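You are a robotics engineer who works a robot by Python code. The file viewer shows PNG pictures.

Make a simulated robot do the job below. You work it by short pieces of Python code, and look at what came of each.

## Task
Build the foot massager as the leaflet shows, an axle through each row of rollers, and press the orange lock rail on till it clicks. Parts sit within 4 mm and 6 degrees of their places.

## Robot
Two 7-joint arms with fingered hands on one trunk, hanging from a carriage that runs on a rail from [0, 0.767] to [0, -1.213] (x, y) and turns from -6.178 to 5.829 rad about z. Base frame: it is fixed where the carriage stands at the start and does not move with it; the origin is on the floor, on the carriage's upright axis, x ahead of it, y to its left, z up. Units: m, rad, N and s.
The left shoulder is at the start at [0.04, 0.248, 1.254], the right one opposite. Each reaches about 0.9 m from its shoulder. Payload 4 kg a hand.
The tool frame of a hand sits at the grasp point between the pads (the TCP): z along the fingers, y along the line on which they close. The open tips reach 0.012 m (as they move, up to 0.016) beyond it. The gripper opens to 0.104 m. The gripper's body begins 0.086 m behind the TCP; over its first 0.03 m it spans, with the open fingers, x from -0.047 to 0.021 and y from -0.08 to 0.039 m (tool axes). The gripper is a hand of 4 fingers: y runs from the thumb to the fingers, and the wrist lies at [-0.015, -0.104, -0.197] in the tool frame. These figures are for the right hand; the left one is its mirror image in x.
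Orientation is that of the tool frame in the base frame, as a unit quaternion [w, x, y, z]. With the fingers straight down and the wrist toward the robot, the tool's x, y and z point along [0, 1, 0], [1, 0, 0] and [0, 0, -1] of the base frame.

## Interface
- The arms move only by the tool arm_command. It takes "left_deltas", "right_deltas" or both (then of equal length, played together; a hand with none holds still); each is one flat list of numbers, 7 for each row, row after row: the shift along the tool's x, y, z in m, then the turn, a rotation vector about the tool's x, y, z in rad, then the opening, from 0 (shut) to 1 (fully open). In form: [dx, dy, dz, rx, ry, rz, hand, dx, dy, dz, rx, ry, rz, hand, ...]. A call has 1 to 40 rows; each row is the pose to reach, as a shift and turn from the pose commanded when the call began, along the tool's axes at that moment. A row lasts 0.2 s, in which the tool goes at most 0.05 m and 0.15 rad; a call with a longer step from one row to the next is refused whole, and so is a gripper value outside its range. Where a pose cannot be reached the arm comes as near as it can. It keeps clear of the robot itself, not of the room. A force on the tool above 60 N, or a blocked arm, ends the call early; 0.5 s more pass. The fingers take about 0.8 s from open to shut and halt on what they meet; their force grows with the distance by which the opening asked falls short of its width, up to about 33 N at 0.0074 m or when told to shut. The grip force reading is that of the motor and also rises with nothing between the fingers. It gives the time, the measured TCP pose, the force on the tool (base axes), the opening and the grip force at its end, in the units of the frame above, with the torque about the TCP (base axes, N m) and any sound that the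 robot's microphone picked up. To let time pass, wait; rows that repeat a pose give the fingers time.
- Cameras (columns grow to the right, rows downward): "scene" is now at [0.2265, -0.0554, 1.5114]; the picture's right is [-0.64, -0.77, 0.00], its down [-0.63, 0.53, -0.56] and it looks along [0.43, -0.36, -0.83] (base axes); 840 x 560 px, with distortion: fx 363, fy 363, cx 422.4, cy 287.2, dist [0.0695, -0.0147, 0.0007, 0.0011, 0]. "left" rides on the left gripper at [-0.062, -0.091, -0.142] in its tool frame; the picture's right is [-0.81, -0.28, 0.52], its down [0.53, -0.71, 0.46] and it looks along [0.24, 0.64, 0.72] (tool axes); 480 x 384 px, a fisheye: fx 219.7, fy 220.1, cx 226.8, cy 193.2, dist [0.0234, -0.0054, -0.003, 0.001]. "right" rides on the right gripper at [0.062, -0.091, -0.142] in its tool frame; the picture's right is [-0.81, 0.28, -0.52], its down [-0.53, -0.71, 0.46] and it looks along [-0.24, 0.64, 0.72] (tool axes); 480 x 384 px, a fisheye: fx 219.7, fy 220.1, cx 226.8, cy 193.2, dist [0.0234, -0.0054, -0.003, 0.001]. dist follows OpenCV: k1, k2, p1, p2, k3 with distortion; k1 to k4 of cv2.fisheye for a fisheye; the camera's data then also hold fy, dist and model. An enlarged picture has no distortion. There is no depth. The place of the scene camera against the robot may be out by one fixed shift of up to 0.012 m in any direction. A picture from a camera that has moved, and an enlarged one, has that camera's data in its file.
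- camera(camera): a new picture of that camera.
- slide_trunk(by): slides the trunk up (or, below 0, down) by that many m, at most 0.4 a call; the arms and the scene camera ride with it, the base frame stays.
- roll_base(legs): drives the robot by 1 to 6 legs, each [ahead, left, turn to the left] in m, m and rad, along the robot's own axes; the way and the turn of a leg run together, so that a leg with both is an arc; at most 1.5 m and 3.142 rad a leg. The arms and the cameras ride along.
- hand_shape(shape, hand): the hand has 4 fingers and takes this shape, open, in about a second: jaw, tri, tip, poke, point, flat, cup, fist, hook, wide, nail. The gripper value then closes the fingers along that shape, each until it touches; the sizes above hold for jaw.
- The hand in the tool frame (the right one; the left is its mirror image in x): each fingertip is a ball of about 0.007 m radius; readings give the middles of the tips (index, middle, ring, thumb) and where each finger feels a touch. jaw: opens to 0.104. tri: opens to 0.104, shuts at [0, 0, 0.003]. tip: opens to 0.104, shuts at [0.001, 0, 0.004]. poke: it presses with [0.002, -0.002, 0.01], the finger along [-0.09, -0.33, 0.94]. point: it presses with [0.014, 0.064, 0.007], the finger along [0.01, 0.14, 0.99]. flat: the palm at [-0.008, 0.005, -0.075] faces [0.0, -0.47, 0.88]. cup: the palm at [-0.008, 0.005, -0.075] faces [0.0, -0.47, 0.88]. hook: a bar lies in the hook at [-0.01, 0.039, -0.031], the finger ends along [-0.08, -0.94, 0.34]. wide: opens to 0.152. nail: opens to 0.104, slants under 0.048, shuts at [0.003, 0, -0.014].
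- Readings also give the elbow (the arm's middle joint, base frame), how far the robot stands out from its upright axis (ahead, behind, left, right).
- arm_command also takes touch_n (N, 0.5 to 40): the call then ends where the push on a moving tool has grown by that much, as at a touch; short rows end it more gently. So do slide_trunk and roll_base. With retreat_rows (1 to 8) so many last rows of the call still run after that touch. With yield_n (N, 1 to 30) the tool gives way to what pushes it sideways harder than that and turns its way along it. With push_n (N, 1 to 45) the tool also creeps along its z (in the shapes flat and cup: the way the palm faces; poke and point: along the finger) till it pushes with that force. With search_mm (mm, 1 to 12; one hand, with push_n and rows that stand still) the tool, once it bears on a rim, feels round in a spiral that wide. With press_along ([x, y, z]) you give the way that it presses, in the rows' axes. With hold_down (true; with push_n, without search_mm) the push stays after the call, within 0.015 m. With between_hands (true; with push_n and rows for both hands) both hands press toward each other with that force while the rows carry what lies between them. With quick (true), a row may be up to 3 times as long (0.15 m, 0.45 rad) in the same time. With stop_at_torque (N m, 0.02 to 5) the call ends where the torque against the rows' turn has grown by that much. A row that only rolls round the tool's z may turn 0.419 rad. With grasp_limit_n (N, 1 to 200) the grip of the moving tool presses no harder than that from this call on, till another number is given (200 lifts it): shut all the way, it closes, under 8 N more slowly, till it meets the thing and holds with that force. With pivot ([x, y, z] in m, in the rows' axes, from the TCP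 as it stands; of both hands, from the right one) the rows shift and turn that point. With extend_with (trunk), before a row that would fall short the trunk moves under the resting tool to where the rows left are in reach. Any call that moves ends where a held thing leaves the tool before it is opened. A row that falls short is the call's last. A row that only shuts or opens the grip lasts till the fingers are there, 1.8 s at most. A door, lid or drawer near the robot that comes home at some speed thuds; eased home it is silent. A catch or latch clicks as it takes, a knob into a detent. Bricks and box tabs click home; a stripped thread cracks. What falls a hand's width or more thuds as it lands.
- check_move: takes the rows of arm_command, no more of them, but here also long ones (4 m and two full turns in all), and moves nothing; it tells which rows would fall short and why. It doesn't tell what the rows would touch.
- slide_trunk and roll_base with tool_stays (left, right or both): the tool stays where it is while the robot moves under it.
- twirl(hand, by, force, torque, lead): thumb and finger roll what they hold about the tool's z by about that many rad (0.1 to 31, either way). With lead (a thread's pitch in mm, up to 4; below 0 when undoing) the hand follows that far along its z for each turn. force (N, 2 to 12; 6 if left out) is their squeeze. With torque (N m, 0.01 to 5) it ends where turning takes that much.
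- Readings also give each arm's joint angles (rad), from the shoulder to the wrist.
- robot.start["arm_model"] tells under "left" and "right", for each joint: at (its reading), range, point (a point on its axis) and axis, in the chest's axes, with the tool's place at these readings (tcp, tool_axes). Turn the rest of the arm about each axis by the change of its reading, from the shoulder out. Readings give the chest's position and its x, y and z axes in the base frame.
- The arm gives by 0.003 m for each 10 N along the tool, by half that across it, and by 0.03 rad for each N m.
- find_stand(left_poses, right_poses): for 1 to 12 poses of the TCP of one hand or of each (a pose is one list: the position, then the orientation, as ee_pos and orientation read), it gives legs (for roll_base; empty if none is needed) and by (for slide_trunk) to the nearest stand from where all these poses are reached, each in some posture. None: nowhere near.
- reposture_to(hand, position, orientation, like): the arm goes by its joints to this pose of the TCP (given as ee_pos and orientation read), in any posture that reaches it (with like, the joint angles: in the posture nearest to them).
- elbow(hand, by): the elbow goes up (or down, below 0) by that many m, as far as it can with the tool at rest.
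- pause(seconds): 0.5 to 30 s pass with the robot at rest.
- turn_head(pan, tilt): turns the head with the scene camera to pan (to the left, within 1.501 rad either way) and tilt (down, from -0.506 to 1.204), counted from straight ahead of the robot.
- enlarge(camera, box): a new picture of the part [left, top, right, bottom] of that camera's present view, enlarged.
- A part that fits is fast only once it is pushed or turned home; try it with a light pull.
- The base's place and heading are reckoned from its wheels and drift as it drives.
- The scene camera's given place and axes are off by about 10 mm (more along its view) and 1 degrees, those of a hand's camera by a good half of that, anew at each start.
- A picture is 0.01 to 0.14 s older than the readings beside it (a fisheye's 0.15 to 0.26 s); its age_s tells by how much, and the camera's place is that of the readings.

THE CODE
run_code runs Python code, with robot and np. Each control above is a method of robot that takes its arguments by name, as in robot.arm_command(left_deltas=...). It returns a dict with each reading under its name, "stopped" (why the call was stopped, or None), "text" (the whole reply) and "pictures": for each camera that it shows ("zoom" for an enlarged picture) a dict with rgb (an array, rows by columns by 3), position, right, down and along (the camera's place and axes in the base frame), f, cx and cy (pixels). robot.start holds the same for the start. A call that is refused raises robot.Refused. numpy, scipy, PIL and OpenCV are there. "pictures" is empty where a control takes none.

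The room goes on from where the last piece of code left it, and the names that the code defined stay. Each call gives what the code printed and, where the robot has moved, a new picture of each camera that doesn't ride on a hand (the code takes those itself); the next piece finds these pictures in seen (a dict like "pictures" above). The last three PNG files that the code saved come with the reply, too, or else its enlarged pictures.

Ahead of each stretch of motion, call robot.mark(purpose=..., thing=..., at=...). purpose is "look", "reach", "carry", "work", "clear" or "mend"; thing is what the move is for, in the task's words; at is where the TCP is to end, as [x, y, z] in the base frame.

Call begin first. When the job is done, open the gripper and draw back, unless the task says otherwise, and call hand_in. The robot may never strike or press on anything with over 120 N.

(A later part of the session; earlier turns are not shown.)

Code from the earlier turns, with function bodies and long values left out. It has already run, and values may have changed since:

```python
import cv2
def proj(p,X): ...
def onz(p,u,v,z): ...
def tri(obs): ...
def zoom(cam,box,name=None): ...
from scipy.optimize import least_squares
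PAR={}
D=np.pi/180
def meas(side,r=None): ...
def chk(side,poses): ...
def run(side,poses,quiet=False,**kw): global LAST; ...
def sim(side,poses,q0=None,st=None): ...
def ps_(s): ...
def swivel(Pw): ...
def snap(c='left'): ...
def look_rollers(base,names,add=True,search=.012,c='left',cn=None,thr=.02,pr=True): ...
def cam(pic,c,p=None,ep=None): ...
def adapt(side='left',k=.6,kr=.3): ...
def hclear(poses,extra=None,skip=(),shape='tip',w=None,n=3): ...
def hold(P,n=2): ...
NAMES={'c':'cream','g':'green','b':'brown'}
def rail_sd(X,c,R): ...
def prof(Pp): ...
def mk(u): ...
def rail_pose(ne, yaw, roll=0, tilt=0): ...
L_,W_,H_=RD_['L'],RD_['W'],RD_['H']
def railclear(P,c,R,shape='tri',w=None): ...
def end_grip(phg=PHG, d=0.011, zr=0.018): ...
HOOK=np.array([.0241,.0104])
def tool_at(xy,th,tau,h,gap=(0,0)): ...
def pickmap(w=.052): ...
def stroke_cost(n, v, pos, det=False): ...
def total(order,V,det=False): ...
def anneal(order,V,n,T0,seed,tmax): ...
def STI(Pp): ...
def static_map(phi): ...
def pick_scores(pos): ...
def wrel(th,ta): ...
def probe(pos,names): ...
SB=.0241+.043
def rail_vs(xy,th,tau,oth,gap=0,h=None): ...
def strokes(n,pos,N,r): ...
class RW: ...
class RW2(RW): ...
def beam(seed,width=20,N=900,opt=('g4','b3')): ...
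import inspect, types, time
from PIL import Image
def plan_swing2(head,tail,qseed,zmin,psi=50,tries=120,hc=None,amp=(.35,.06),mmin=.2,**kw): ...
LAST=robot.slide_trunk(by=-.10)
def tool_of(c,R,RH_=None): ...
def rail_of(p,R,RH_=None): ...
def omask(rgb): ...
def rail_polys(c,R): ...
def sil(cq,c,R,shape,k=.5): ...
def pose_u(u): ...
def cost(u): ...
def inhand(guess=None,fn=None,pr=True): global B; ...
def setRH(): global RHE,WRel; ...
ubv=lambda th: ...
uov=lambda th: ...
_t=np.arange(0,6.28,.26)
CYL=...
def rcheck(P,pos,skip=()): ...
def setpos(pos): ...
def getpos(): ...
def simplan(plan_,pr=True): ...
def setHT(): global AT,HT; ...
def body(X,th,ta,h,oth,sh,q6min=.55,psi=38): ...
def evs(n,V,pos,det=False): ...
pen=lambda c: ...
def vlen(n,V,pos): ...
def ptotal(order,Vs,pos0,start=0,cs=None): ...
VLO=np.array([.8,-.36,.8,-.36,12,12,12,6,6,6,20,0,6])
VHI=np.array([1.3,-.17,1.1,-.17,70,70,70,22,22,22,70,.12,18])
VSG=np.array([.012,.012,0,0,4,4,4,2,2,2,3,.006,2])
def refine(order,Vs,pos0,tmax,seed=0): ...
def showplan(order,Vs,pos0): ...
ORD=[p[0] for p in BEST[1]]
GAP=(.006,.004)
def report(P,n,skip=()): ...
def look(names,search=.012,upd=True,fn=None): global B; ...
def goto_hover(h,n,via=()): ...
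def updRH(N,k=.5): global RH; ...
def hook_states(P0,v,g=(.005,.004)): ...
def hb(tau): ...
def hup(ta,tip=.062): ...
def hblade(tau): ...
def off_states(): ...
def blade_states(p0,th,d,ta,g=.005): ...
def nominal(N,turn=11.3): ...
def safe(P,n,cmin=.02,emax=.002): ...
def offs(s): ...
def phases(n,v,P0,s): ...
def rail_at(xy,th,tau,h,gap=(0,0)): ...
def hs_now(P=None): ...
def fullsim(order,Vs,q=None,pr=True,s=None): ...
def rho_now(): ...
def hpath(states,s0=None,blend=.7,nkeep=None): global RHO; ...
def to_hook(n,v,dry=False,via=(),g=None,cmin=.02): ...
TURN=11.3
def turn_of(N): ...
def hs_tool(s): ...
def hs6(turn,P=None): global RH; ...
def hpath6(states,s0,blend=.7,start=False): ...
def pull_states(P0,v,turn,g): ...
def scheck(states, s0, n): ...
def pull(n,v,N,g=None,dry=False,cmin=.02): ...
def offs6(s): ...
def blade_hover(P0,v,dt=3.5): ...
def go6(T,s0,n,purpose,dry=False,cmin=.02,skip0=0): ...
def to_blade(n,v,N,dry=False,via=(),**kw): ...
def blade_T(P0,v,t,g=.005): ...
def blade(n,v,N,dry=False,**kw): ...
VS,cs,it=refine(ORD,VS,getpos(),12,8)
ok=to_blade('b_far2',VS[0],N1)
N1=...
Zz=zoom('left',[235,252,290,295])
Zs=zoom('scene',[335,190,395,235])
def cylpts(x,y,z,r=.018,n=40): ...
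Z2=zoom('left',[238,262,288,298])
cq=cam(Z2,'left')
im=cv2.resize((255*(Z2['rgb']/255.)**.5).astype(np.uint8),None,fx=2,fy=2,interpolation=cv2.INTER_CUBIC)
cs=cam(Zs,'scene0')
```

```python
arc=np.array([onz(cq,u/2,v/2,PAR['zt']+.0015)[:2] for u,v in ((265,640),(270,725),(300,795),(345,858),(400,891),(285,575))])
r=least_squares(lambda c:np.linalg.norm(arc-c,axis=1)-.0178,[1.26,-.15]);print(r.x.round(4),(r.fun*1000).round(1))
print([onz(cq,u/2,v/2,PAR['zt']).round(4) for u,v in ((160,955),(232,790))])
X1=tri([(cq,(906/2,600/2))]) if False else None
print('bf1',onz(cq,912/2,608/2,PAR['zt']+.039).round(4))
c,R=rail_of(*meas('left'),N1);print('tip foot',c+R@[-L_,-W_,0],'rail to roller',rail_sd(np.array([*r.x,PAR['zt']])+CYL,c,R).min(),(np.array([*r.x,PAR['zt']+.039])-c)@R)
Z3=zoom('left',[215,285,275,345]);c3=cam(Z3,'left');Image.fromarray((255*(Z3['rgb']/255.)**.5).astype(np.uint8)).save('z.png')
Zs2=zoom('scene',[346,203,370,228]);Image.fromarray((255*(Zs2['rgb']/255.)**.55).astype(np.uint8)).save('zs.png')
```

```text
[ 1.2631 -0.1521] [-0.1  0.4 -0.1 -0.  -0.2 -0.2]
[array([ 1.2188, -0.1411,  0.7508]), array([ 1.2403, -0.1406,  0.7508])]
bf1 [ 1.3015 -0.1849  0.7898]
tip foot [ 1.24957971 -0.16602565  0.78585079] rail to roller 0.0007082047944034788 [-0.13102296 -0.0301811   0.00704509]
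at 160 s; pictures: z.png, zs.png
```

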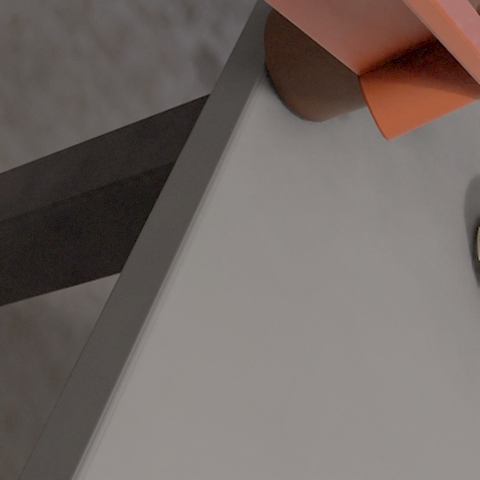

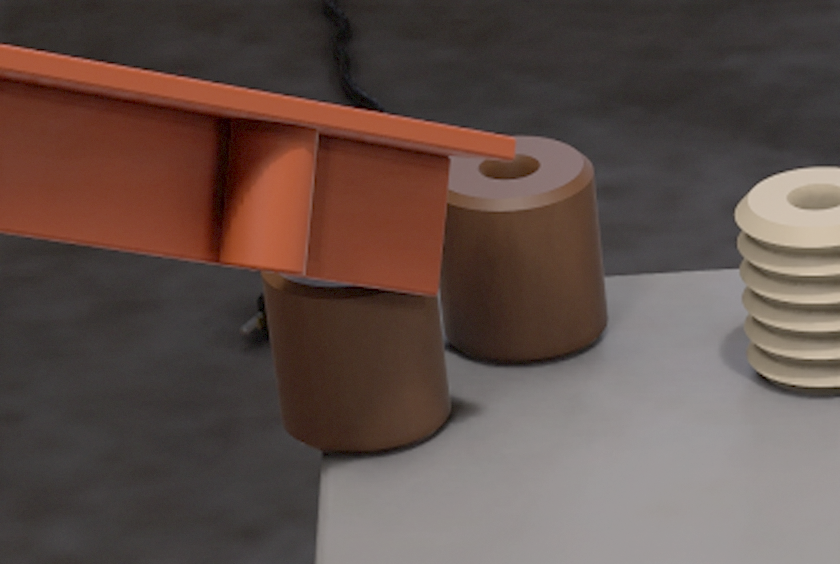

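```python
setpos({'b_far2':np.array([1.2625,-.152]),'b_far1':np.array([1.301,-.185]),'c1':np.array([1.277,-.2507])});updRH(nominal(N1),.5)
t=turn_of(N1);s0=hs6(t);print(s0.round(4));P0=getpos()['b_far2'];th=38.
tipS=lambda xy,th,ta,tip,t:[*xy,th,ta,tip+.056*np.sin(ta*D),t]
a=P0+SB*ubv(th)-.021*uov(th);ta=s0[3]
T=[(tipS(s0[:2]+.010*uov(s0[2])+.004*ubv(s0[2]),s0[2],ta,.040,t),.005),(tipS(s0[:2]+.012*uov(s0[2])+.008*ubv(s0[2]),s0[2],ta,.068,t+.3),.010),(tipS(a,th,ta,.068,t+1),.016),(tipS(a,th,ta,.024,t+1.5),.010)]
P=hpath6(T,s0);print(scheck(T[:1],s0,None),scheck(T[1:],T[0][0],None));ok=go6(T,s0,'b_far2','reach',dry=True,skip0=1)
```

```text
[ 1.1842 -0.1262 46.6757 26.5441  0.0603 20.0281]
[(0, 'b_far2'), (31, 'b_far1'), (36, 'table')] [(11, 'b_far2'), (27, 'b_far1'), (38, 'table')]
14 rows; rail [(11, 'b_far2'), (27, 'b_far1')] hand (211, 'table') {'e': np.float64(0.0002), 'm': 0.89, 'c': 0.085, 'q': array([ 1.91,  1.54,  1.68,  0.44, -0.83, -0.34,  0.28]), 'el': array([ 0.57, -0.07,  1.01]), 'dq': 0.12} psi 65 every row is in reach
at 160 s; pictures: scene
```

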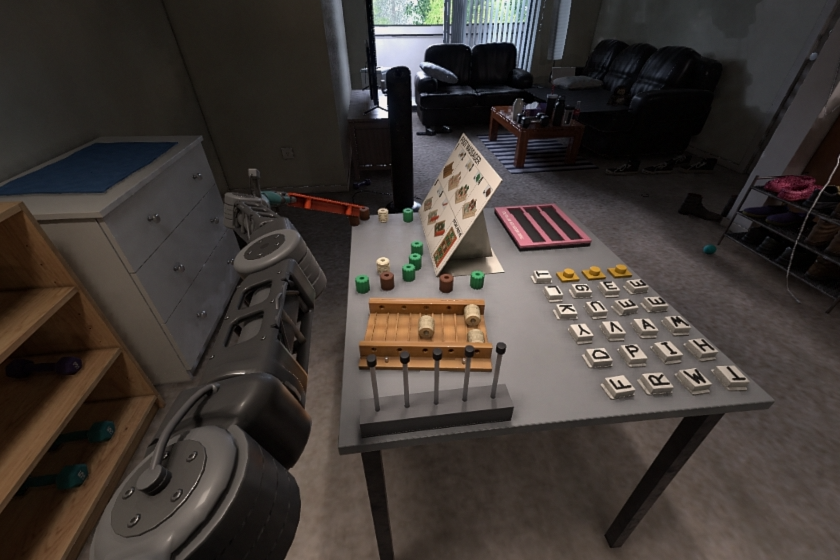

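```python
def go6(T,s0,n,purpose,dry=False,cmin=.02,skip0=0,own=None):
    P=hpath6(T,s0);r=sim('left',P);own=(purpose=='work') if own is None else own;rc_=[x for x in scheck(T[skip0:],T[skip0-1][0] if skip0 else s0,n if own else None) if x[1]!='table'];hc_=hclear(P,shape='tri',w=.01,n=1)[0][:2]
    tx=chk('left',P).split('\n')[0]
    print(len(P),'rows; rail',rc_,'hand',hc_,ps_(r),'psi',round(swivel(r['T'][-1][2])),tx)
    if dry or r['c']<cmin or r['e']>.002 or rc_[0][0]<2 or hc_[0]<8 or 'every' not in tx:return False
    robot.mark(purpose=purpose,thing=f'far {NAMES[n[0]]} roller (with the rail as a hook)',at=P[-1][0].tolist());ok=run('left',hold(P,1));adapt(k=.4,kr=.4);return ok
ok=go6(T[:2],s0,'b_far2','mend',skip0=1)
if ok: look(['b_far2','b_far1','c1'],upd=False,fn='z');N1=inhand()
```

```text
7 rows; rail [(11, 'b_far2'), (42, 'b_far1')] hand (210, 'table') {'e': np.float64(0.0003), 'm': 0.97, 'c': 0.084, 'q': array([ 1.82,  1.36,  1.49,  0.81, -0.55, -0.72,  0.18]), 'el': array([ 0.57, -0.13,  1.03]), 'dq': 0.05} psi 80 every row is in reach
t161.2 stop=None pos=[ 1.0866 -0.0019  0.9509] err=[-0.1 -0.2  0.6] rerr=[-0.1  0.1  0.2] F=[0.0, 0.1, -1.1] w=0.0001 g=32.9 q=[1.819, 1.358, 1.492, 0.805, -0.553, -0.714, 0.183] el=[0.5735, -0.1272, 1.0344] chest=[-0.0007, -0.0668, 1.0208]
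    ['left_touch: [[-0.0094, -0.0013, 0.0025], [0.0091, -0.002, 0.0027], -, [-0.0005, -0.0076, 0.0018]]', "left joints allow a turn about the tool's z of: [0.873, -0.524]"]
b_far2 [-9.1 -6.2] 0.014 6.2 WEAK | b_far1 [-7.4 -9.4] 0.02 7.1 WEAK | c1 [ 3.7 -2.5] 0.046 6.5 ok | 
rail shift [-0.9 -0.3  0.8] turn [-0.04 -0.27 -0.37] sd [0.6 0.4 0.5] 397 0.18
turn in hand since grasp [ 1.4 20.3  2. ] tip foot [ 1.2359 -0.1689  0.0687] tips [[124.0, -15.0, 29.0], [121.0, -15.0, 10.0], [123.0, -2.0, 18.0]]
at 161 s; pictures: scene, z.png
```

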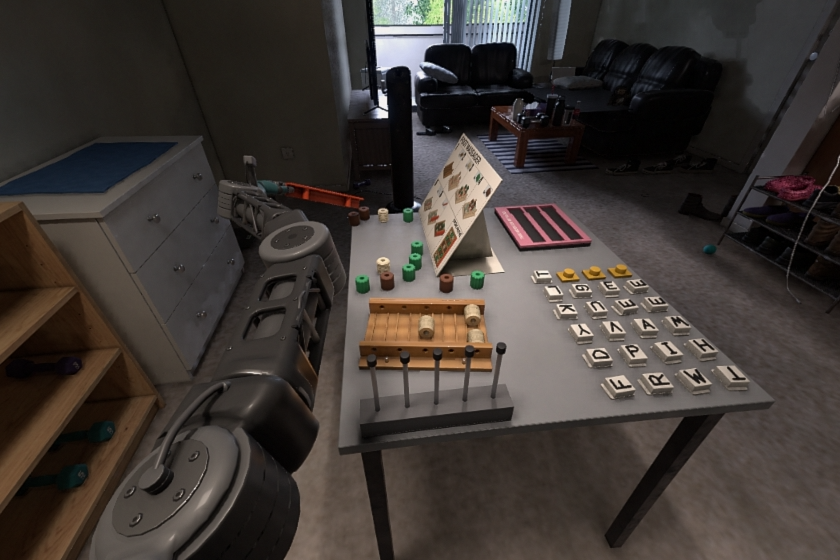

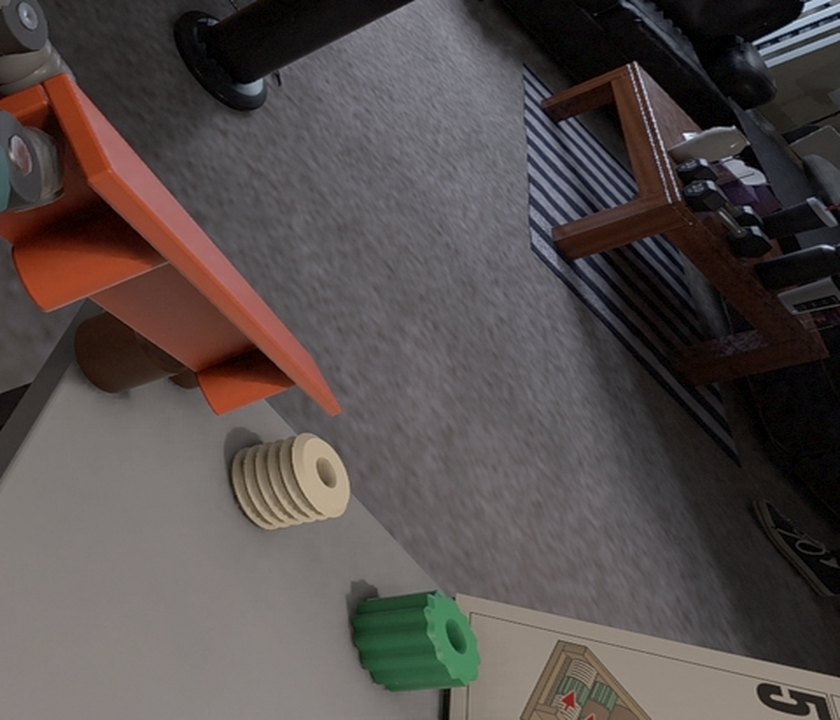

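```python
def scene_look(names,ref=(),search=.016):
    S=snap('scene');o=look_rollers(S,list(names)+list(ref),add=False,c='scene',cn='scene0',search=search,thr=.012);pos=getpos()
    off=np.mean([o[n][:2]-pos[n] for n in ref if n in o],0) if ref else 0;return {n:o[n][:2]-off for n in names if n in o}
o=scene_look(['b_far2'],['b_far1','c1']);print(o)
t=turn_of(N1);s0=hs6(t)
ok=go6(T[2:],s0,'b_far2','mend')
if ok: look(['b_far2','b_far1','c1'],upd=False,fn='z');N1=inhand();print(hs6(turn_of(N1),meas('left')).round(4),np.round(T[-1][0],4))
```

```text
b_far2 [6.7 5.4] 0.056 6.5 ok | b_far1 [7.3 4.2] 0.057 6.5 ok | c1 [6.7 4. ] 0.049 6.5 ok | 
{'b_far2': array([ 1.2622  , -0.150725])}
9 rows; rail [(21, 'b_far2'), (27, 'b_far1')] hand (212, 'g3') {'e': np.float64(0.0002), 'm': 0.89, 'c': 0.086, 'q': array([ 1.91,  1.54,  1.68,  0.44, -0.83, -0.34,  0.28]), 'el': array([ 0.57, -0.07,  1.01]), 'dq': 0.1} psi 65 every row is in reach
t163.6 stop=None pos=[1.1207 0.0171 0.9063] err=[-0.4 -1.7  0.1] rerr=[ 0.2 -0.1 -0.1] F=[0.4, 0.0, -0.8] w=0.0001 g=33.3 q=[1.916, 1.55, 1.677, 0.431, -0.834, -0.342, 0.274] el=[0.5718, -0.0715, 1.0103] chest=[-0.0007, -0.0668, 1.0208]
    ['left_touch: [[-0.0095, -0.0013, 0.0037], [0.0093, -0.0017, 0.0015], -, [-0.0001, -0.0073, 0.0013]]', "left joints allow a turn about the tool's z of: [0.0, 0.0]"]
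b_far2 [0.8 0.2] 0.053 6.5 ok | b_far1 [ 1.1 -0.7] 0.054 6.5 ok | c1 [ 1.1 -0.8] 0.047 6.5 ok | 
rail shift [-0.6 -0.6  0.9] turn [-0.3  -0.16 -0.53] sd [0.6 0.4 0.5] 400 0.12
turn in hand since grasp [ 1.5 21.2  2.3] tip foot [ 1.2943 -0.1254  0.0264] tips [[124.0, -14.0, 27.0], [120.0, -15.0, 9.0], [123.0, -1.0, 17.0]]
[ 1.2228 -0.096  37.9422 26.2207  0.05   21.1917] [ 1.2226 -0.0941 38.     26.5441  0.049  21.5281]
at 164 s; pictures: scene, z.png
```

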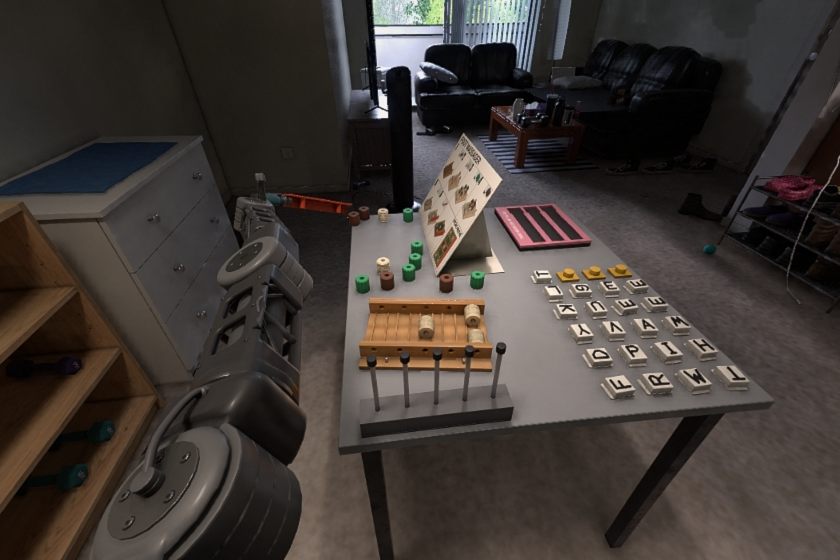

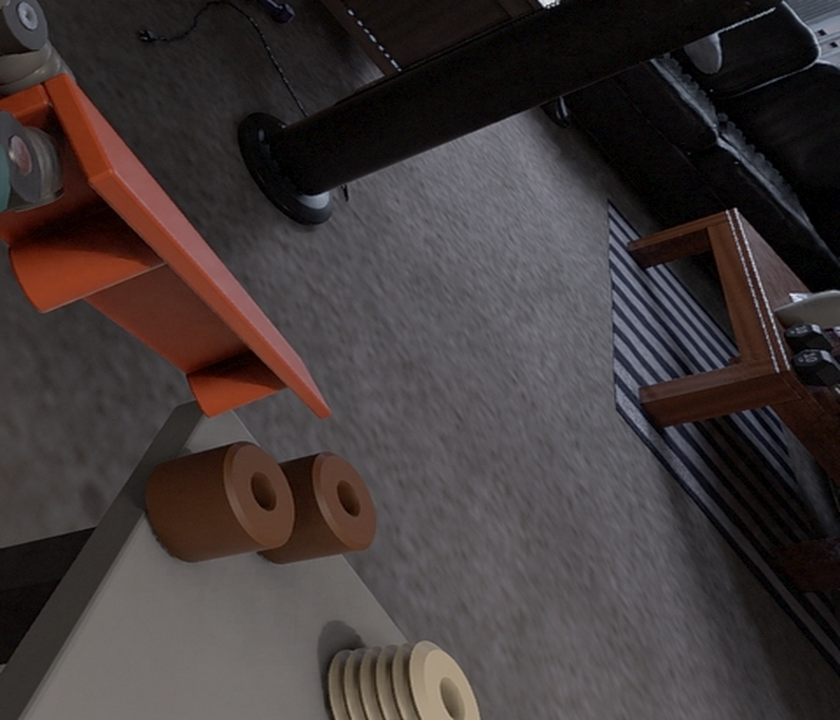

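```python
setpos({'b_far2':np.array([1.263,-.1517])});updRH(nominal(N1),.5);t=turn_of(N1);s0=hs6(t)
VS[0][10]=38;VS[0][11]=.088;VLO[10]=20
VS,cs,it=refine(ORD,VS,getpos(),15,9);showplan(ORD,VS,getpos())
def blade_T(P0,v,t,ta,g=.005,down=True,rate=.11):
    th=v[10];sb=.056*np.cos(ta*D)-.013+HOOK[0];a=P0+sb*ubv(th);d=v[11];S=lambda u,tip,dt:tipS(a+u*uov(th),th,ta+dt,tip,t+dt)
    P1=P0+d*uov(th);o=-(.008*ubv(v[4])+.004*uov(v[4]));dd=.6+d/.014*rate;t2=t+dd+1;ta2=v[7]+t2-TURN
    return ([(S(-g,.042,.2),.014),(S(-g,.024,.4),.012)] if down else [])+[(S(-g+.002,.017,.5),.007),(S(.004,.0165,.6),.006),(S(d,.016,dd),.014),(S(d-.004,.022,dd+.1),.007),(S(d-.006,.044,dd+.4),.014),(tipS(P1+o,v[4],ta2,.05,t2),.03)],P1
T,P1=blade_T(getpos()['b_far2'],VS[0],t,s0[3],down=False);print(np.round([x[0] for x in T],3),scheck(T[:1],s0,None))
ok=go6(T,s0,'b_far2','mend',own=True,dry=True)
```

```text
b_far2 [ 1.145 -0.231  1.038 -0.187] [50. 57. 57. 16. 16. 16. 39.] 118 16 {}
c1 [ 1.143 -0.282  1.028 -0.29 ] [24. 24. 24. 14. 18. 19. 41.] 30 15 {'ang': 7.8, 'rail': 7.7, 'reach': 7.5}
b_far1 [ 1.24  -0.257  1.085 -0.241] [23. 37. 37. 14. 16. 23. 33.] 82 12 {}
g1 [ 1.256 -0.338  1.089 -0.338] [20. 32. 32. 15. 16. 21. 65.] 0 9 {'reach': 7.6}
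[('c2', 15, -90.0, 33), ('c1', 10, -55.0, 33), ('g3', 29, -75.0, 33), ('g6', 19, 25.0, 33), ('g5', 6, -95.0, 45), ('g4', 13, -95.0, 33), ('g2', 13, -30.0, 33), ('g1', 17, -40.0, 33), ('b3', 50, -100.0, 33), ('b_far2', 37, -40.0, 33), ('b_far1', 38, -25.0, 33), ('b4', 17, -60.0, 45)]
[[ 1.2170e+00 -1.1000e-01  3.9344e+01  2.6694e+01  4.2000e-02  2.1692e+01]
 [ 1.2130e+00 -1.1600e-01  3.9344e+01  2.6794e+01  4.2000e-02  2.1792e+01]
 [ 1.1410e+00 -2.0400e-01  3.9344e+01  2.7721e+01  4.2000e-02  2.2719e+01]
 [ 1.1430e+00 -2.0100e-01  3.9344e+01  2.7821e+01  4.8000e-02  2.2819e+01]
 [ 1.1450e+00 -1.9900e-01  3.9344e+01  2.8121e+01  7.0000e-02  2.3119e+01]
 [ 1.1960e+00 -2.4600e-01  4.9769e+01  2.8317e+01  7.7000e-02  2.3719e+01]] [(4, 'b_far2'), (10, 'b_far1'), (21, 'table')]
18 rows; rail [(8, 'b_far1'), (19, 'c1')] hand (137, 'g3') {'e': np.float64(0.0003), 'm': 0.84, 'c': 0.074, 'q': array([ 2.02,  1.34,  1.65,  0.56, -0.83, -0.43,  0.17]), 'el': array([ 0.57, -0.13,  1.04]), 'dq': 0.26} psi 60 every row is in reach
at 164 s; pictures: scene
```

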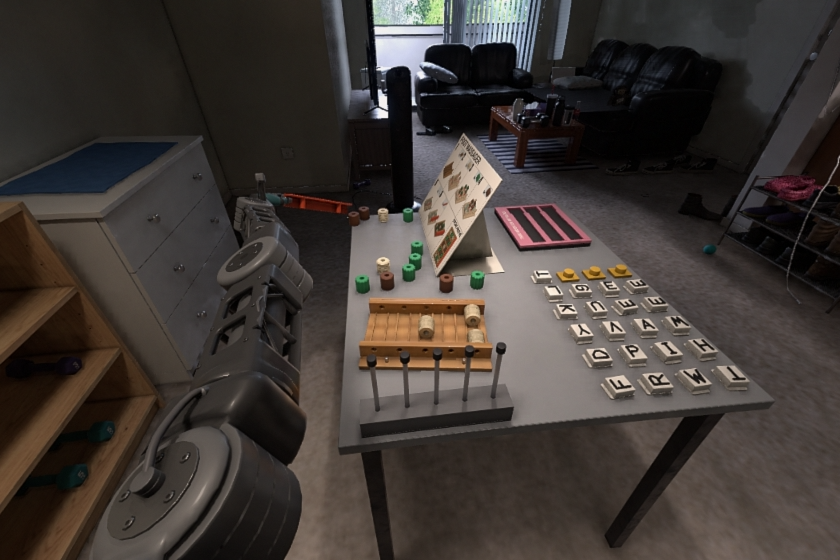

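```python
ok=go6(T,s0,'b_far2','mend',own=True)
if ok: setpos({'b_far2':P1});look(['b_far2','b_far1','c1','g1'],upd=False,fn='z');N1=inhand();print(hs6(turn_of(N1),meas('left')).round(4),np.round(T[-1][0],4))
```

```text
18 rows; rail [(8, 'b_far1'), (19, 'c1')] hand (137, 'g3') {'e': np.float64(0.0003), 'm': 0.84, 'c': 0.074, 'q': array([ 2.02,  1.34,  1.65,  0.56, -0.83, -0.43,  0.17]), 'el': array([ 0.57, -0.13,  1.04]), 'dq': 0.26} psi 60 every row is in reach
t167.9 stop=None pos=[ 1.1222 -0.1166  0.9388] err=[0.  1.  0.2] rerr=[ 0.2  0.1 -0.2] F=[-0.3, -0.3, -0.4] w=0.0005 g=33.0 q=[2.018, 1.347, 1.637, 0.539, -0.852, -0.435, 0.204] el=[0.5734, -0.1306, 1.0347] chest=[0.0001, -0.066, 1.0193]
    ['left_touch: [[-0.0081, -0.001, 0.003], [0.0091, -0.002, 0.0021], -, [-0.0005, -0.007, 0.0015]]', "left joints allow a turn about the tool's z of: [0.0, 0.0]"]
b_far2 [-1.1  1.1] 0.058 6.5 ok | b_far1 [3.8 8.9] 0.02 6.2 WEAK | c1 [-9.8  5. ] 0.01 6.2 WEAK | g1 [ 0.7 -1.6] 0.053 6.5 ok | 
rail shift [-1.  -0.3  0.8] turn [-0.21  0.01 -0.21] sd [0.6 0.5 0.5] 420 0.2
turn in hand since grasp [ 2.  23.1  1.5] tip foot [ 1.2579 -0.2908  0.0529] tips [[124.0, -15.0, 26.0], [120.0, -16.0, 9.0], [122.0, -3.0, 17.0]]
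[ 1.1969 -0.2461 49.833  27.879   0.078  23.0815] [ 1.1964 -0.2464 49.7692 28.3172  0.0766 23.7185]
at 168 s; pictures: scene, z.png
```

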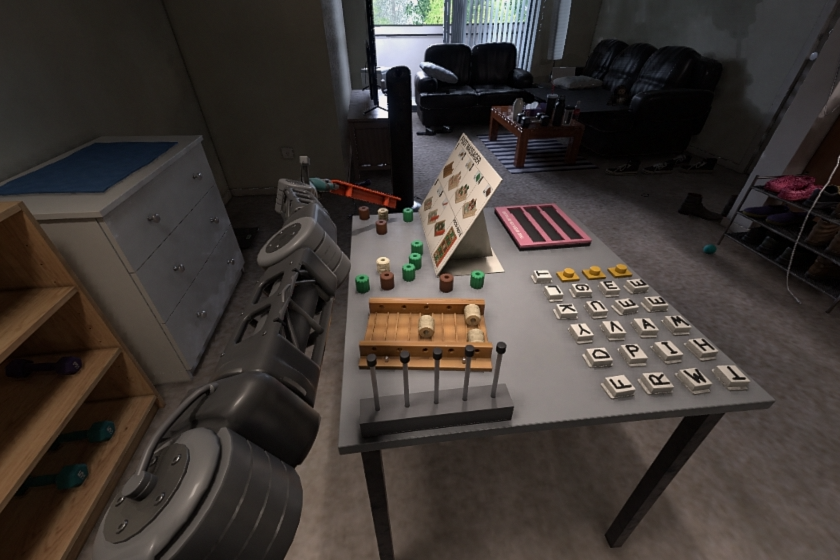

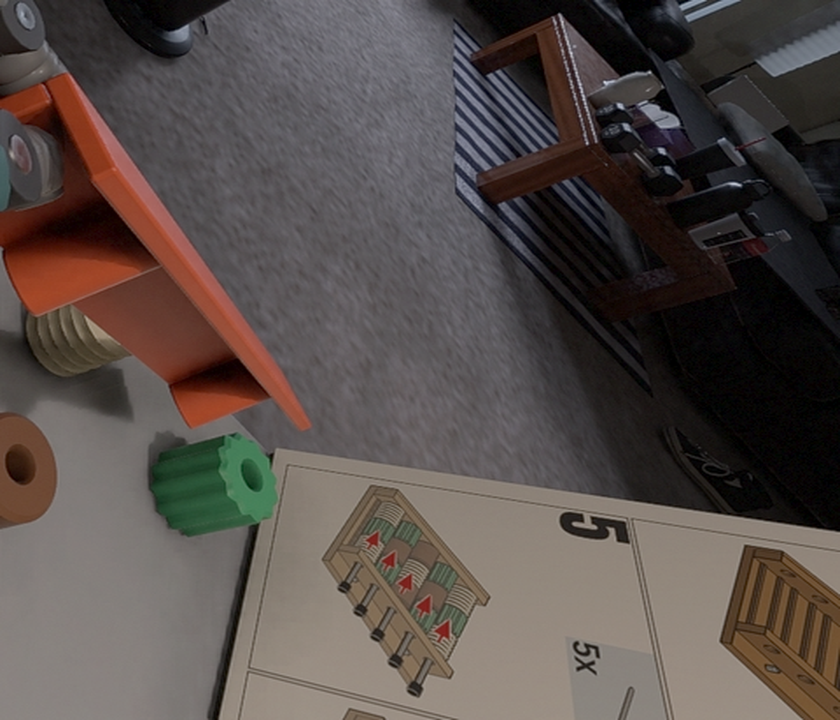

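```python
setpos({'b_far2':getpos()['b_far2']+[-.001,.001]});updRH(nominal(N1),.5);VS[0][11]=0
def pull_states(P0,v,turn,g,tend=None,tmid=None,tstart=None):
    V,E,TH,TA=v[:2],v[2:4],v[4:7],v[7:10];o=-(g[0]*ubv(TH[0])+g[1]*uov(TH[0]));d=turn-TURN;ta=TA[0]+d+.5;tend=TURN if tend is None else tend;ts=TURN if tstart is None else tstart;tmid=(ts+tend)/2 if tmid is None else tmid;t1=TA[0]+ts-TURN
    return [([*(P0+o),TH[0],ta,max(.05,hb(ta)+.012),turn+.5],.014),([*(P0+o),TH[0],ta,hb(ta),turn+.5],.012),([*(P0+o*.9),TH[0],t1,hb(t1),ts],.012),([*P0,TH[0],t1,hb(t1),ts],.008),([*V,TH[1],TA[1],hb(TA[1]),tmid],.02),([*E,TH[2],TA[2],hb(TA[2]),tend],.018)]
def pull(n,v,N,g=None,dry=False,cmin=.02,**kw):
    t=turn_of(N);s0=hs6(t);T=pull_states(getpos()[n],v,t,g or GAP,**kw);P=hpath6(T,s0);r=sim('left',P);rc_=[x for x in scheck(T,s0,n) if x[1]!='table'];r0=scheck(T[:3],s0,None);hc_=hclear(P,shape='tri',w=.01,n=1)[0][:2];tx=chk('left',P).split('\n')[0]
    print(s0.round(3),len(P),'rows; rail',rc_,'descent',r0,'hand',hc_,ps_(r),'psi',round(swivel(r['T'][-1][2])),tx)
    if dry or r['c']<cmin or r['e']>.002 or rc_[0][0]<2 or hc_[0]<8 or 'every' not in tx:return False
    robot.mark(purpose='work',thing=f'draw the far {NAMES[n[0]]} roller into reach',at=P[-1][0].tolist());ok=run('left',hold(P,1))
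    s=hs6(T[-1][0][5],meas('left'));print('nest at',s.round(4));setpos({n:s[:2]});return ok
ok=pull('b_far2',VS[0],N1,g=(.008,.004),tend=3)
if ok: look(['b_far2','c2','g2','g4','c1'],upd=False,fn='z');N1=inhand()
```

```text
[ 1.196 -0.248 50.128 27.704  0.079 23.081] 20 rows; rail [(7, 'g1'), (13, 'c1')] descent [(-1, 'table'), (4, 'b_far2'), (7, 'g1')] hand (90, 'table') {'e': np.float64(0.0002), 'm': 0.49, 'c': 0.076, 'q': array([ 1.94,  1.16,  1.68,  1.36, -0.53, -1.08, -0.39]), 'el': array([ 0.56, -0.19,  1.05]), 'dq': 0.12} psi 65 every row is in reach
t172.8 stop=None pos=[ 0.9698 -0.0348  0.8394] err=[-0.8 -1.3 -0.8] rerr=[-0.5 -0.4  0. ] F=[1.4, -0.6, 1.1] w=0.0 g=32.9 q=[1.932, 1.175, 1.698, 1.353, -0.52, -1.079, -0.401] el=[0.562, -0.1826, 1.0501] chest=[-0.0011, -0.0666, 1.0225]
    ['left_touch: [[-0.0084, -0.0022, 0.0015], [0.0088, -0.001, 0.0027], -, [-0.0002, -0.0066, 0.0021]]', "left joints allow a turn about the tool's z of: [1.571, -1.571]"]
nest at [ 1.03750e+00 -1.89400e-01  5.70742e+01  1.53614e+01  1.75000e-02
  3.00000e+00]
b_far2 [0.4 2.6] 0.047 6.2 ok | c2 [-1.3  3.5] 0.059 6.5 ok | g2 [-8.2  4.4] 0.056 6.5 ok | g4 [-1.  5.] 0.058 6.5 ok | c1 [-6.9  4.3] 0.044 6.5 ok | 
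rail shift [-0.5 -1.   1. ] turn [-1.24 -0.04 -0.74] sd [0.6 0.6 0.5] 312 0.16
turn in hand since grasp [-0.3  4.4  4.5] tip foot [ 1.1028 -0.2373 -0.0047] tips [[122.0, -14.0, 26.0], [122.0, -14.0, 10.0], [123.0, -1.0, 18.0]]
at 173 s; pictures: scene, z.png
```

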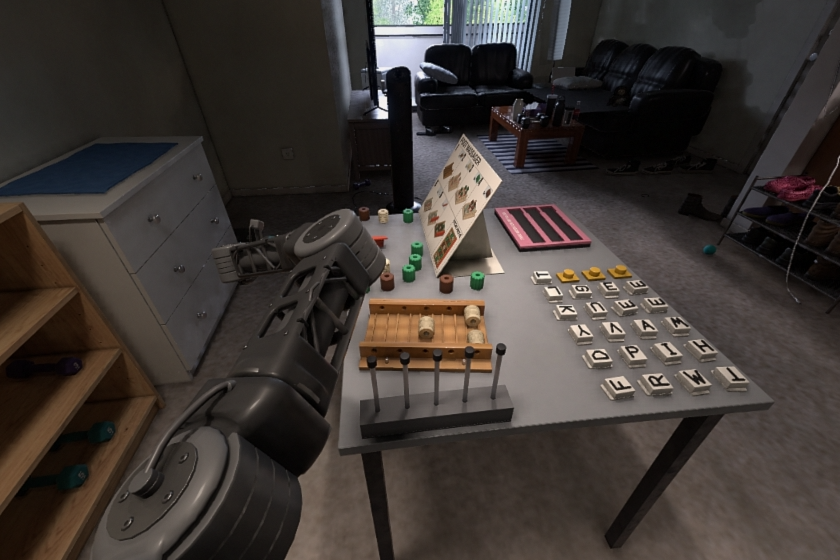

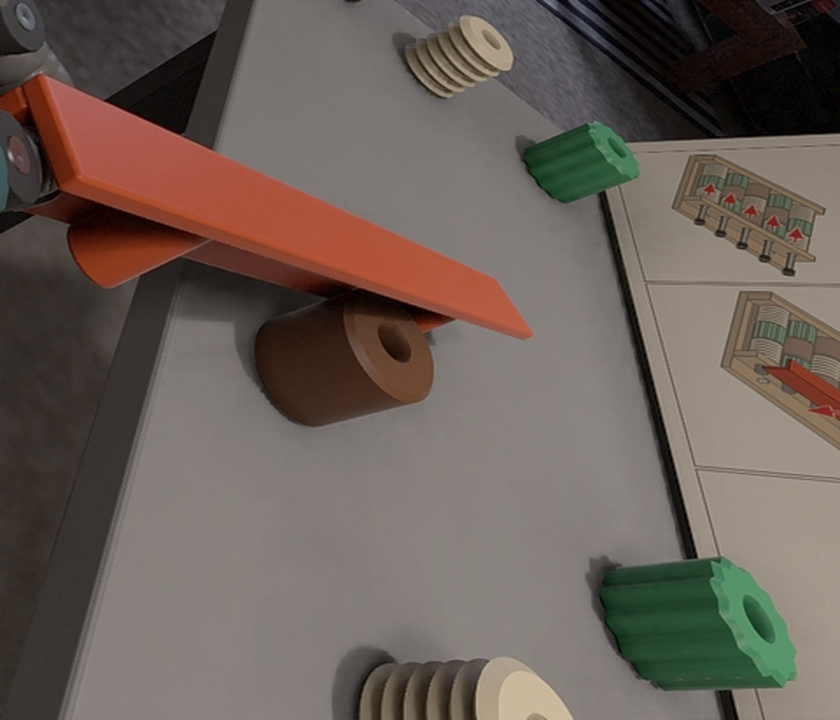

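```python
setpos({'b_far2':getpos()['b_far2']+[.002,0],'g2':getpos()['g2']+[-.004,0]});ORD.pop(0);VS.pop(0)
def offs6(s,tf):
    o=-(.006*ubv(s[2])+.004*uov(s[2]));ta=s[3]+tf-s[5];return [(tipS(s[:2]+o*.8,s[2],s[3]+1.5,0.001,s[5]+1.5),.007),(tipS(s[:2]+o*1.2,s[2],ta,.002,tf),.014),(tipS(s[:2]+o*1.6,s[2],ta,.055,tf+.5),.016)]
VS,cs,it=refine(ORD,VS,getpos(),15,10);showplan(ORD,VS,getpos());v=VS[0]
s0=hs6(4.0);th=v[10];T=offs6(s0,13.5)+[(tipS(getpos()['c1']+(SB+.045)*ubv(th)-.005*uov(th),th,v[12]+15-TURN,.062,15),.03)]
ok=go6(T,s0,'c1','reach',skip0=1)
if ok: look(['b_far2','b_far1','c1','g1'],upd=False,fn='z');N1=inhand();print(hs6(turn_of(N1),meas('left')).round(4),np.round(T[-1][0],4))
```

```text
c1 [ 1.144 -0.282  1.03  -0.292] [24. 24. 24. 14. 19. 19. 41.] 31 14 {'ang': 8.0, 'rail': 6.7, 'reach': 7.5}
b_far1 [ 1.24  -0.256  1.084 -0.24 ] [24. 38. 39. 14. 15. 22. 33.] 82 14 {}
g1 [ 1.254 -0.338  1.087 -0.338] [20. 33. 33. 15. 16. 22. 63.] 0 10 {'reach': 6.3}
[('c2', 15, -90.0, 33), ('c1', 9, -55.0, 33), ('g3', 29, -75.0, 33), ('g6', 19, 25.0, 33), ('g5', 6, -95.0, 45), ('g4', 11, -90.0, 33), ('g2', 14, -35.0, 33), ('g1', 17, -40.0, 33), ('b3', 50, -100.0, 33), ('b_far2', 32, -55.0, 33), ('b_far1', 38, -25.0, 33), ('b4', 17, -60.0, 45)]
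13 rows; rail [(3, 'b_far2'), (31, 'b_far1')] hand (133, 'table') {'e': np.float64(0.0002), 'm': 0.87, 'c': 0.078, 'q': array([ 1.94,  1.25,  1.7 ,  0.9 , -0.46, -0.52, -0.13]), 'el': array([ 0.57, -0.16,  1.05]), 'dq': 0.16} psi 63 every row is in reach
t176.4 stop=None pos=[ 1.0902 -0.0471  0.9085] err=[-0.5 -2.  -0.2] rerr=[-0.  -0.1  0.1] F=[0.0, 0.3, -1.2] w=0.0004 g=33.0 q=[1.915, 1.25, 1.703, 0.899, -0.452, -0.518, -0.119] el=[0.5689, -0.1645, 1.0441] chest=[-0.0014, -0.0666, 1.0225]
    ['left_touch: [[-0.0074, -0.0008, 0.0025], [0.0092, -0.0021, 0.0019], -, [-0.0002, -0.0066, 0.002]]', "left joints allow a turn about the tool's z of: [1.047, -0.873]"]
b_far2 [ 0.1 -0.8] 0.042 6.5 ok | b_far1 [-3.7  6.5] 0.008 6.2 WEAK | c1 [ 0.7 -3.5] 0.046 6.5 ok | g1 [ 1.7 -4.9] 0.05 6.5 ok | 
rail shift [-0.9 -0.3  0.7] turn [-0.32 -0.18 -0.38] sd [0.6 0.4 0.4] 397 0.18
turn in hand since grasp [ 1.9 20.2  1.1] tip foot [ 1.2573 -0.2069  0.0412] tips [[124.0, -16.0, 27.0], [120.0, -16.0, 11.0], [122.0, -3.0, 18.0]]
[ 1.188  -0.1716 41.9691 22.8722  0.0632 20.1793] [ 1.1959 -0.1731 41.1756 17.8606  0.0792 15.    ]
at 176 s; pictures: scene, z.png
```

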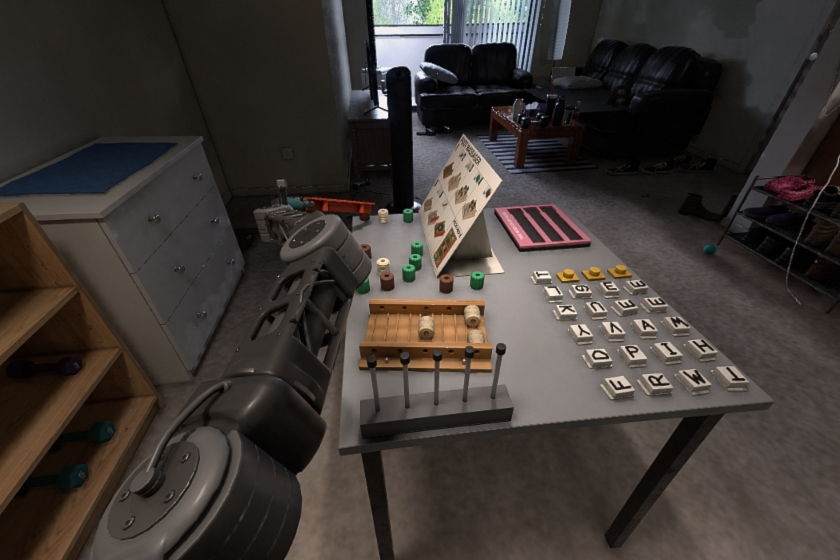

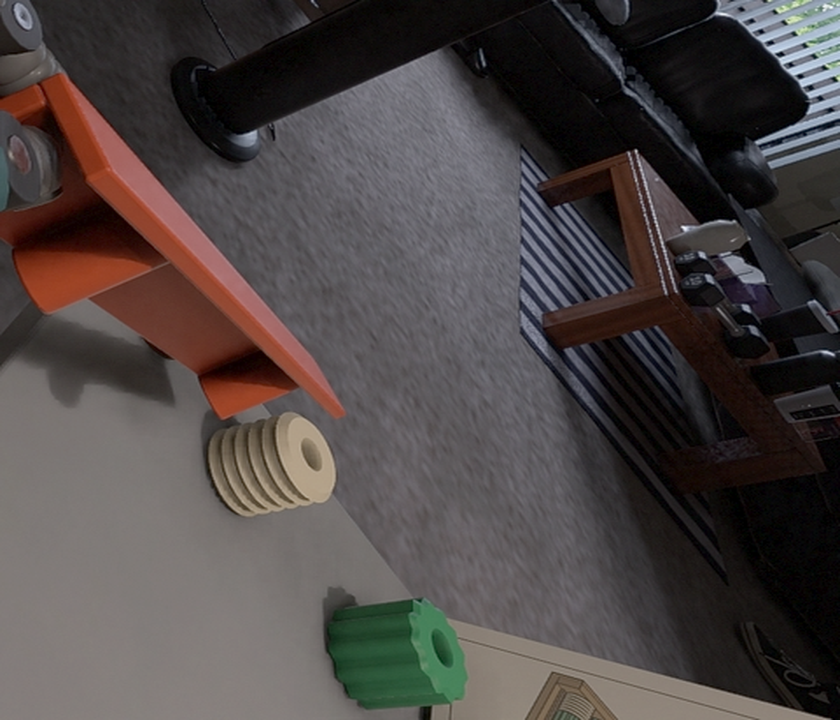

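```python
updRH(nominal(N1),.5);t=turn_of(N1);s0=hs6(t);pos=getpos()
def seq_sim(Ts,s0,q=None,st=None):
    q=np.array(LAST['left_joint angles']) if q is None else q;out=[];first=True
    for T in Ts:
        P=hpath6(T,s0,start=not first);first=False;r=sim('left',P,q,st);q=r['T'][-1][0];s0=T[-1][0];r['P']=P;r['ps']=[round(swivel(x[2])) for x in r['T']];r['q4']=min(x[0][3] for x in r['T']);out.append(r)
    return out
def c_of(rs): return sum(r['e']*600+max(0,.035-r['c'])*60+max(0,.12-r['m'])*5+max(0,r['dq']-.25)*3+max(0,.22-r['q4'])*6+len(r['P'])*.005 for r in rs)
def mk_c1(u,n='c1'):
    v=u[:13];T1,P1=blade_T(pos[n],v,t,v[12]+t-TURN,g=.008);T2=pull_states(P1,v,T1[-1][0][5],(.007,.004),tstart=u[13],tend=u[14]);return [T1,T2],P1
def opt_stroke(n,u0,mk,tmax,seed=0,q=None,st=None,s=None,rest=True):
    r=np.random.default_rng(seed);lo=np.r_[VLO,9,6];hi=np.r_[VHI,21,16];lo[7]=8;lo[12]=4;sg=np.r_[VSG,2,2];sg[2:4]=.004;s=s0 if s is None else s
    def f(u):
        v=u[:13].copy();v[7]=max(14,v[7]+u[13]-TURN);v[12]=12;e=evs(n,v,pos)[0];c=pen(np.delete(e,[4,len(e)-3] if v[11]>0 else [len(e)-3])).sum()+max(0,14-(u[7]+u[13]-TURN))
        if c>3:return c+10
        p2=dict(pos);p2[n]=v[2:4];c+=sum(ptotal(ORD[1:],VS[1:],p2))*.7;return c+c_of(seq_sim(mk(u)[0],s,q,st))
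    u=np.clip(u0,lo,hi);u[11]=u0[11];c=f(u);t0=time.time();it=0
    while time.time()-t0<tmax:
        it+=1;w=np.clip(u+r.normal(0,1,15)*sg*r.choice([.2,.5,1])*(r.random(15)<.3),lo,hi)
        if u0[11]==0:w[11]=0
        cw=f(w)
        if cw<c:u,c=w,cw
    print(it,round(c,3),u.round(3).tolist());return u
def showseq(Ts,n,s=None,q=None,st=None):
    s=s0 if s is None else s
    for T,r in zip(Ts,seq_sim(Ts,s,q,st)):
        print(len(r['P']),'e',r['e'],'m',r['m'],'arm',r['c'],'dq',r['dq'],'q4',round(r['q4'],2),'psi',r['ps'][::3],r['q'],scheck(T,s,n),hclear(r['P'],shape='tri',w=.01,n=1));s=T[-1][0]
U={}
for RHO in (11,15):
    u0=np.r_[VS[0],15,10];showseq(mk_c1(u0)[0],'c1');U[RHO]=opt_stroke('c1',u0,mk_c1,35);showseq(mk_c1(U[RHO])[0],'c1')
RHO=11
```

```text
18 e 0.0066 m 0.17 arm 0.049 dq 0.29 q4 0.18 psi [63, 55, 29, 50, 53, 52] [ 1.53  1.3   2.39  0.18 -0.44  0.44 -0.29] [(16, 'table'), (17, 'b_far1'), (33, 'g1')] [(111, 'b_far2', 17, 24)]
21 e 0.0912 m 0.0 arm 0.009 dq 0.27 q4 0.08 psi [-67, -126, -56, 71, 77, 80, 82] [ 1.54  0.3   1.83  1.82 -0.37 -0.29  0.27] [(1, 'table'), (7, 'g1'), (12, 'c2')] [(37, 'b_far2', 8, 8)]
346 3.396 [1.117, -0.288, 1.022, -0.292, 24.657, 24.667, 39.587, 11.28, 22.147, 18.413, 41.068, 0.044, 14.559, 21.0, 10.797]
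19 e 0.0002 m 0.4 arm 0.037 dq 0.28 q4 0.31 psi [63, 55, 30, 49, 56, 56, 68] [ 1.52  1.15  2.01  0.44 -0.16  0.29 -0.15] [(16, 'table'), (17, 'b_far1'), (22, 'g1')] [(94, 'b_far2', 18, 24)]
18 e 0.0002 m 0.32 arm 0.01 dq 0.22 q4 0.22 psi [69, 75, 77, 77, 77, 82] [ 1.5   0.51  1.85  1.81 -0.14 -0.74 -0.05] [(0, 'table'), (2, 'g1'), (14, 'c2')] [(43, 'b_far2', 5, 24)]
18 e 0.0095 m 0.0 arm 0.051 dq 0.56 q4 0.18 psi [63, 54, 28, 47, 51, 32] [ 1.63  1.32  2.56  0.18 -0.65  0.48 -0.29] [(16, 'table'), (17, 'b_far1'), (35, 'g1')] [(109, 'b_far2', 17, 24)]
21 e 0.1325 m 0.0 arm 0.027 dq 0.27 q4 0.04 psi [-133, -127, -58, 65, 70, 72, 74] [ 1.67  0.34  1.86  1.82 -0.3  -0.26  0.14] [(1, 'table'), (9, 'g1'), (12, 'c2')] [(36, 'b_far2', 9, 9)]
531 13.002 [1.146, -0.275, 1.034, -0.279, 21.802, 21.891, 21.265, 14.583, 16.588, 22.614, 42.108, 0.031, 10.473, 15.586, 11.834]
18 e 0.0151 m 0.13 arm 0.054 dq 0.49 q4 0.25 psi [62, 47, 12, 45, 49, 51] [ 1.81  1.27  2.44  0.26 -0.74  0.51 -0.23] [(16, 'b_far1'), (16, 'table'), (36, 'g1')] [(105, 'g3', 10, 12)]
20 e 0.0362 m 0.0 arm 0.027 dq 0.33 q4 0.18 psi [29, 37, -61, 67, 78, 75, 71] [ 1.76  0.36  1.84  1.79 -0.49 -0.17  0.23] [(1, 'table'), (17, 'g1'), (20, 'b_far2')] [(34, 'b_far2', 9, 9)]
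at 176 s; pictures: none, as the robot has not moved
```

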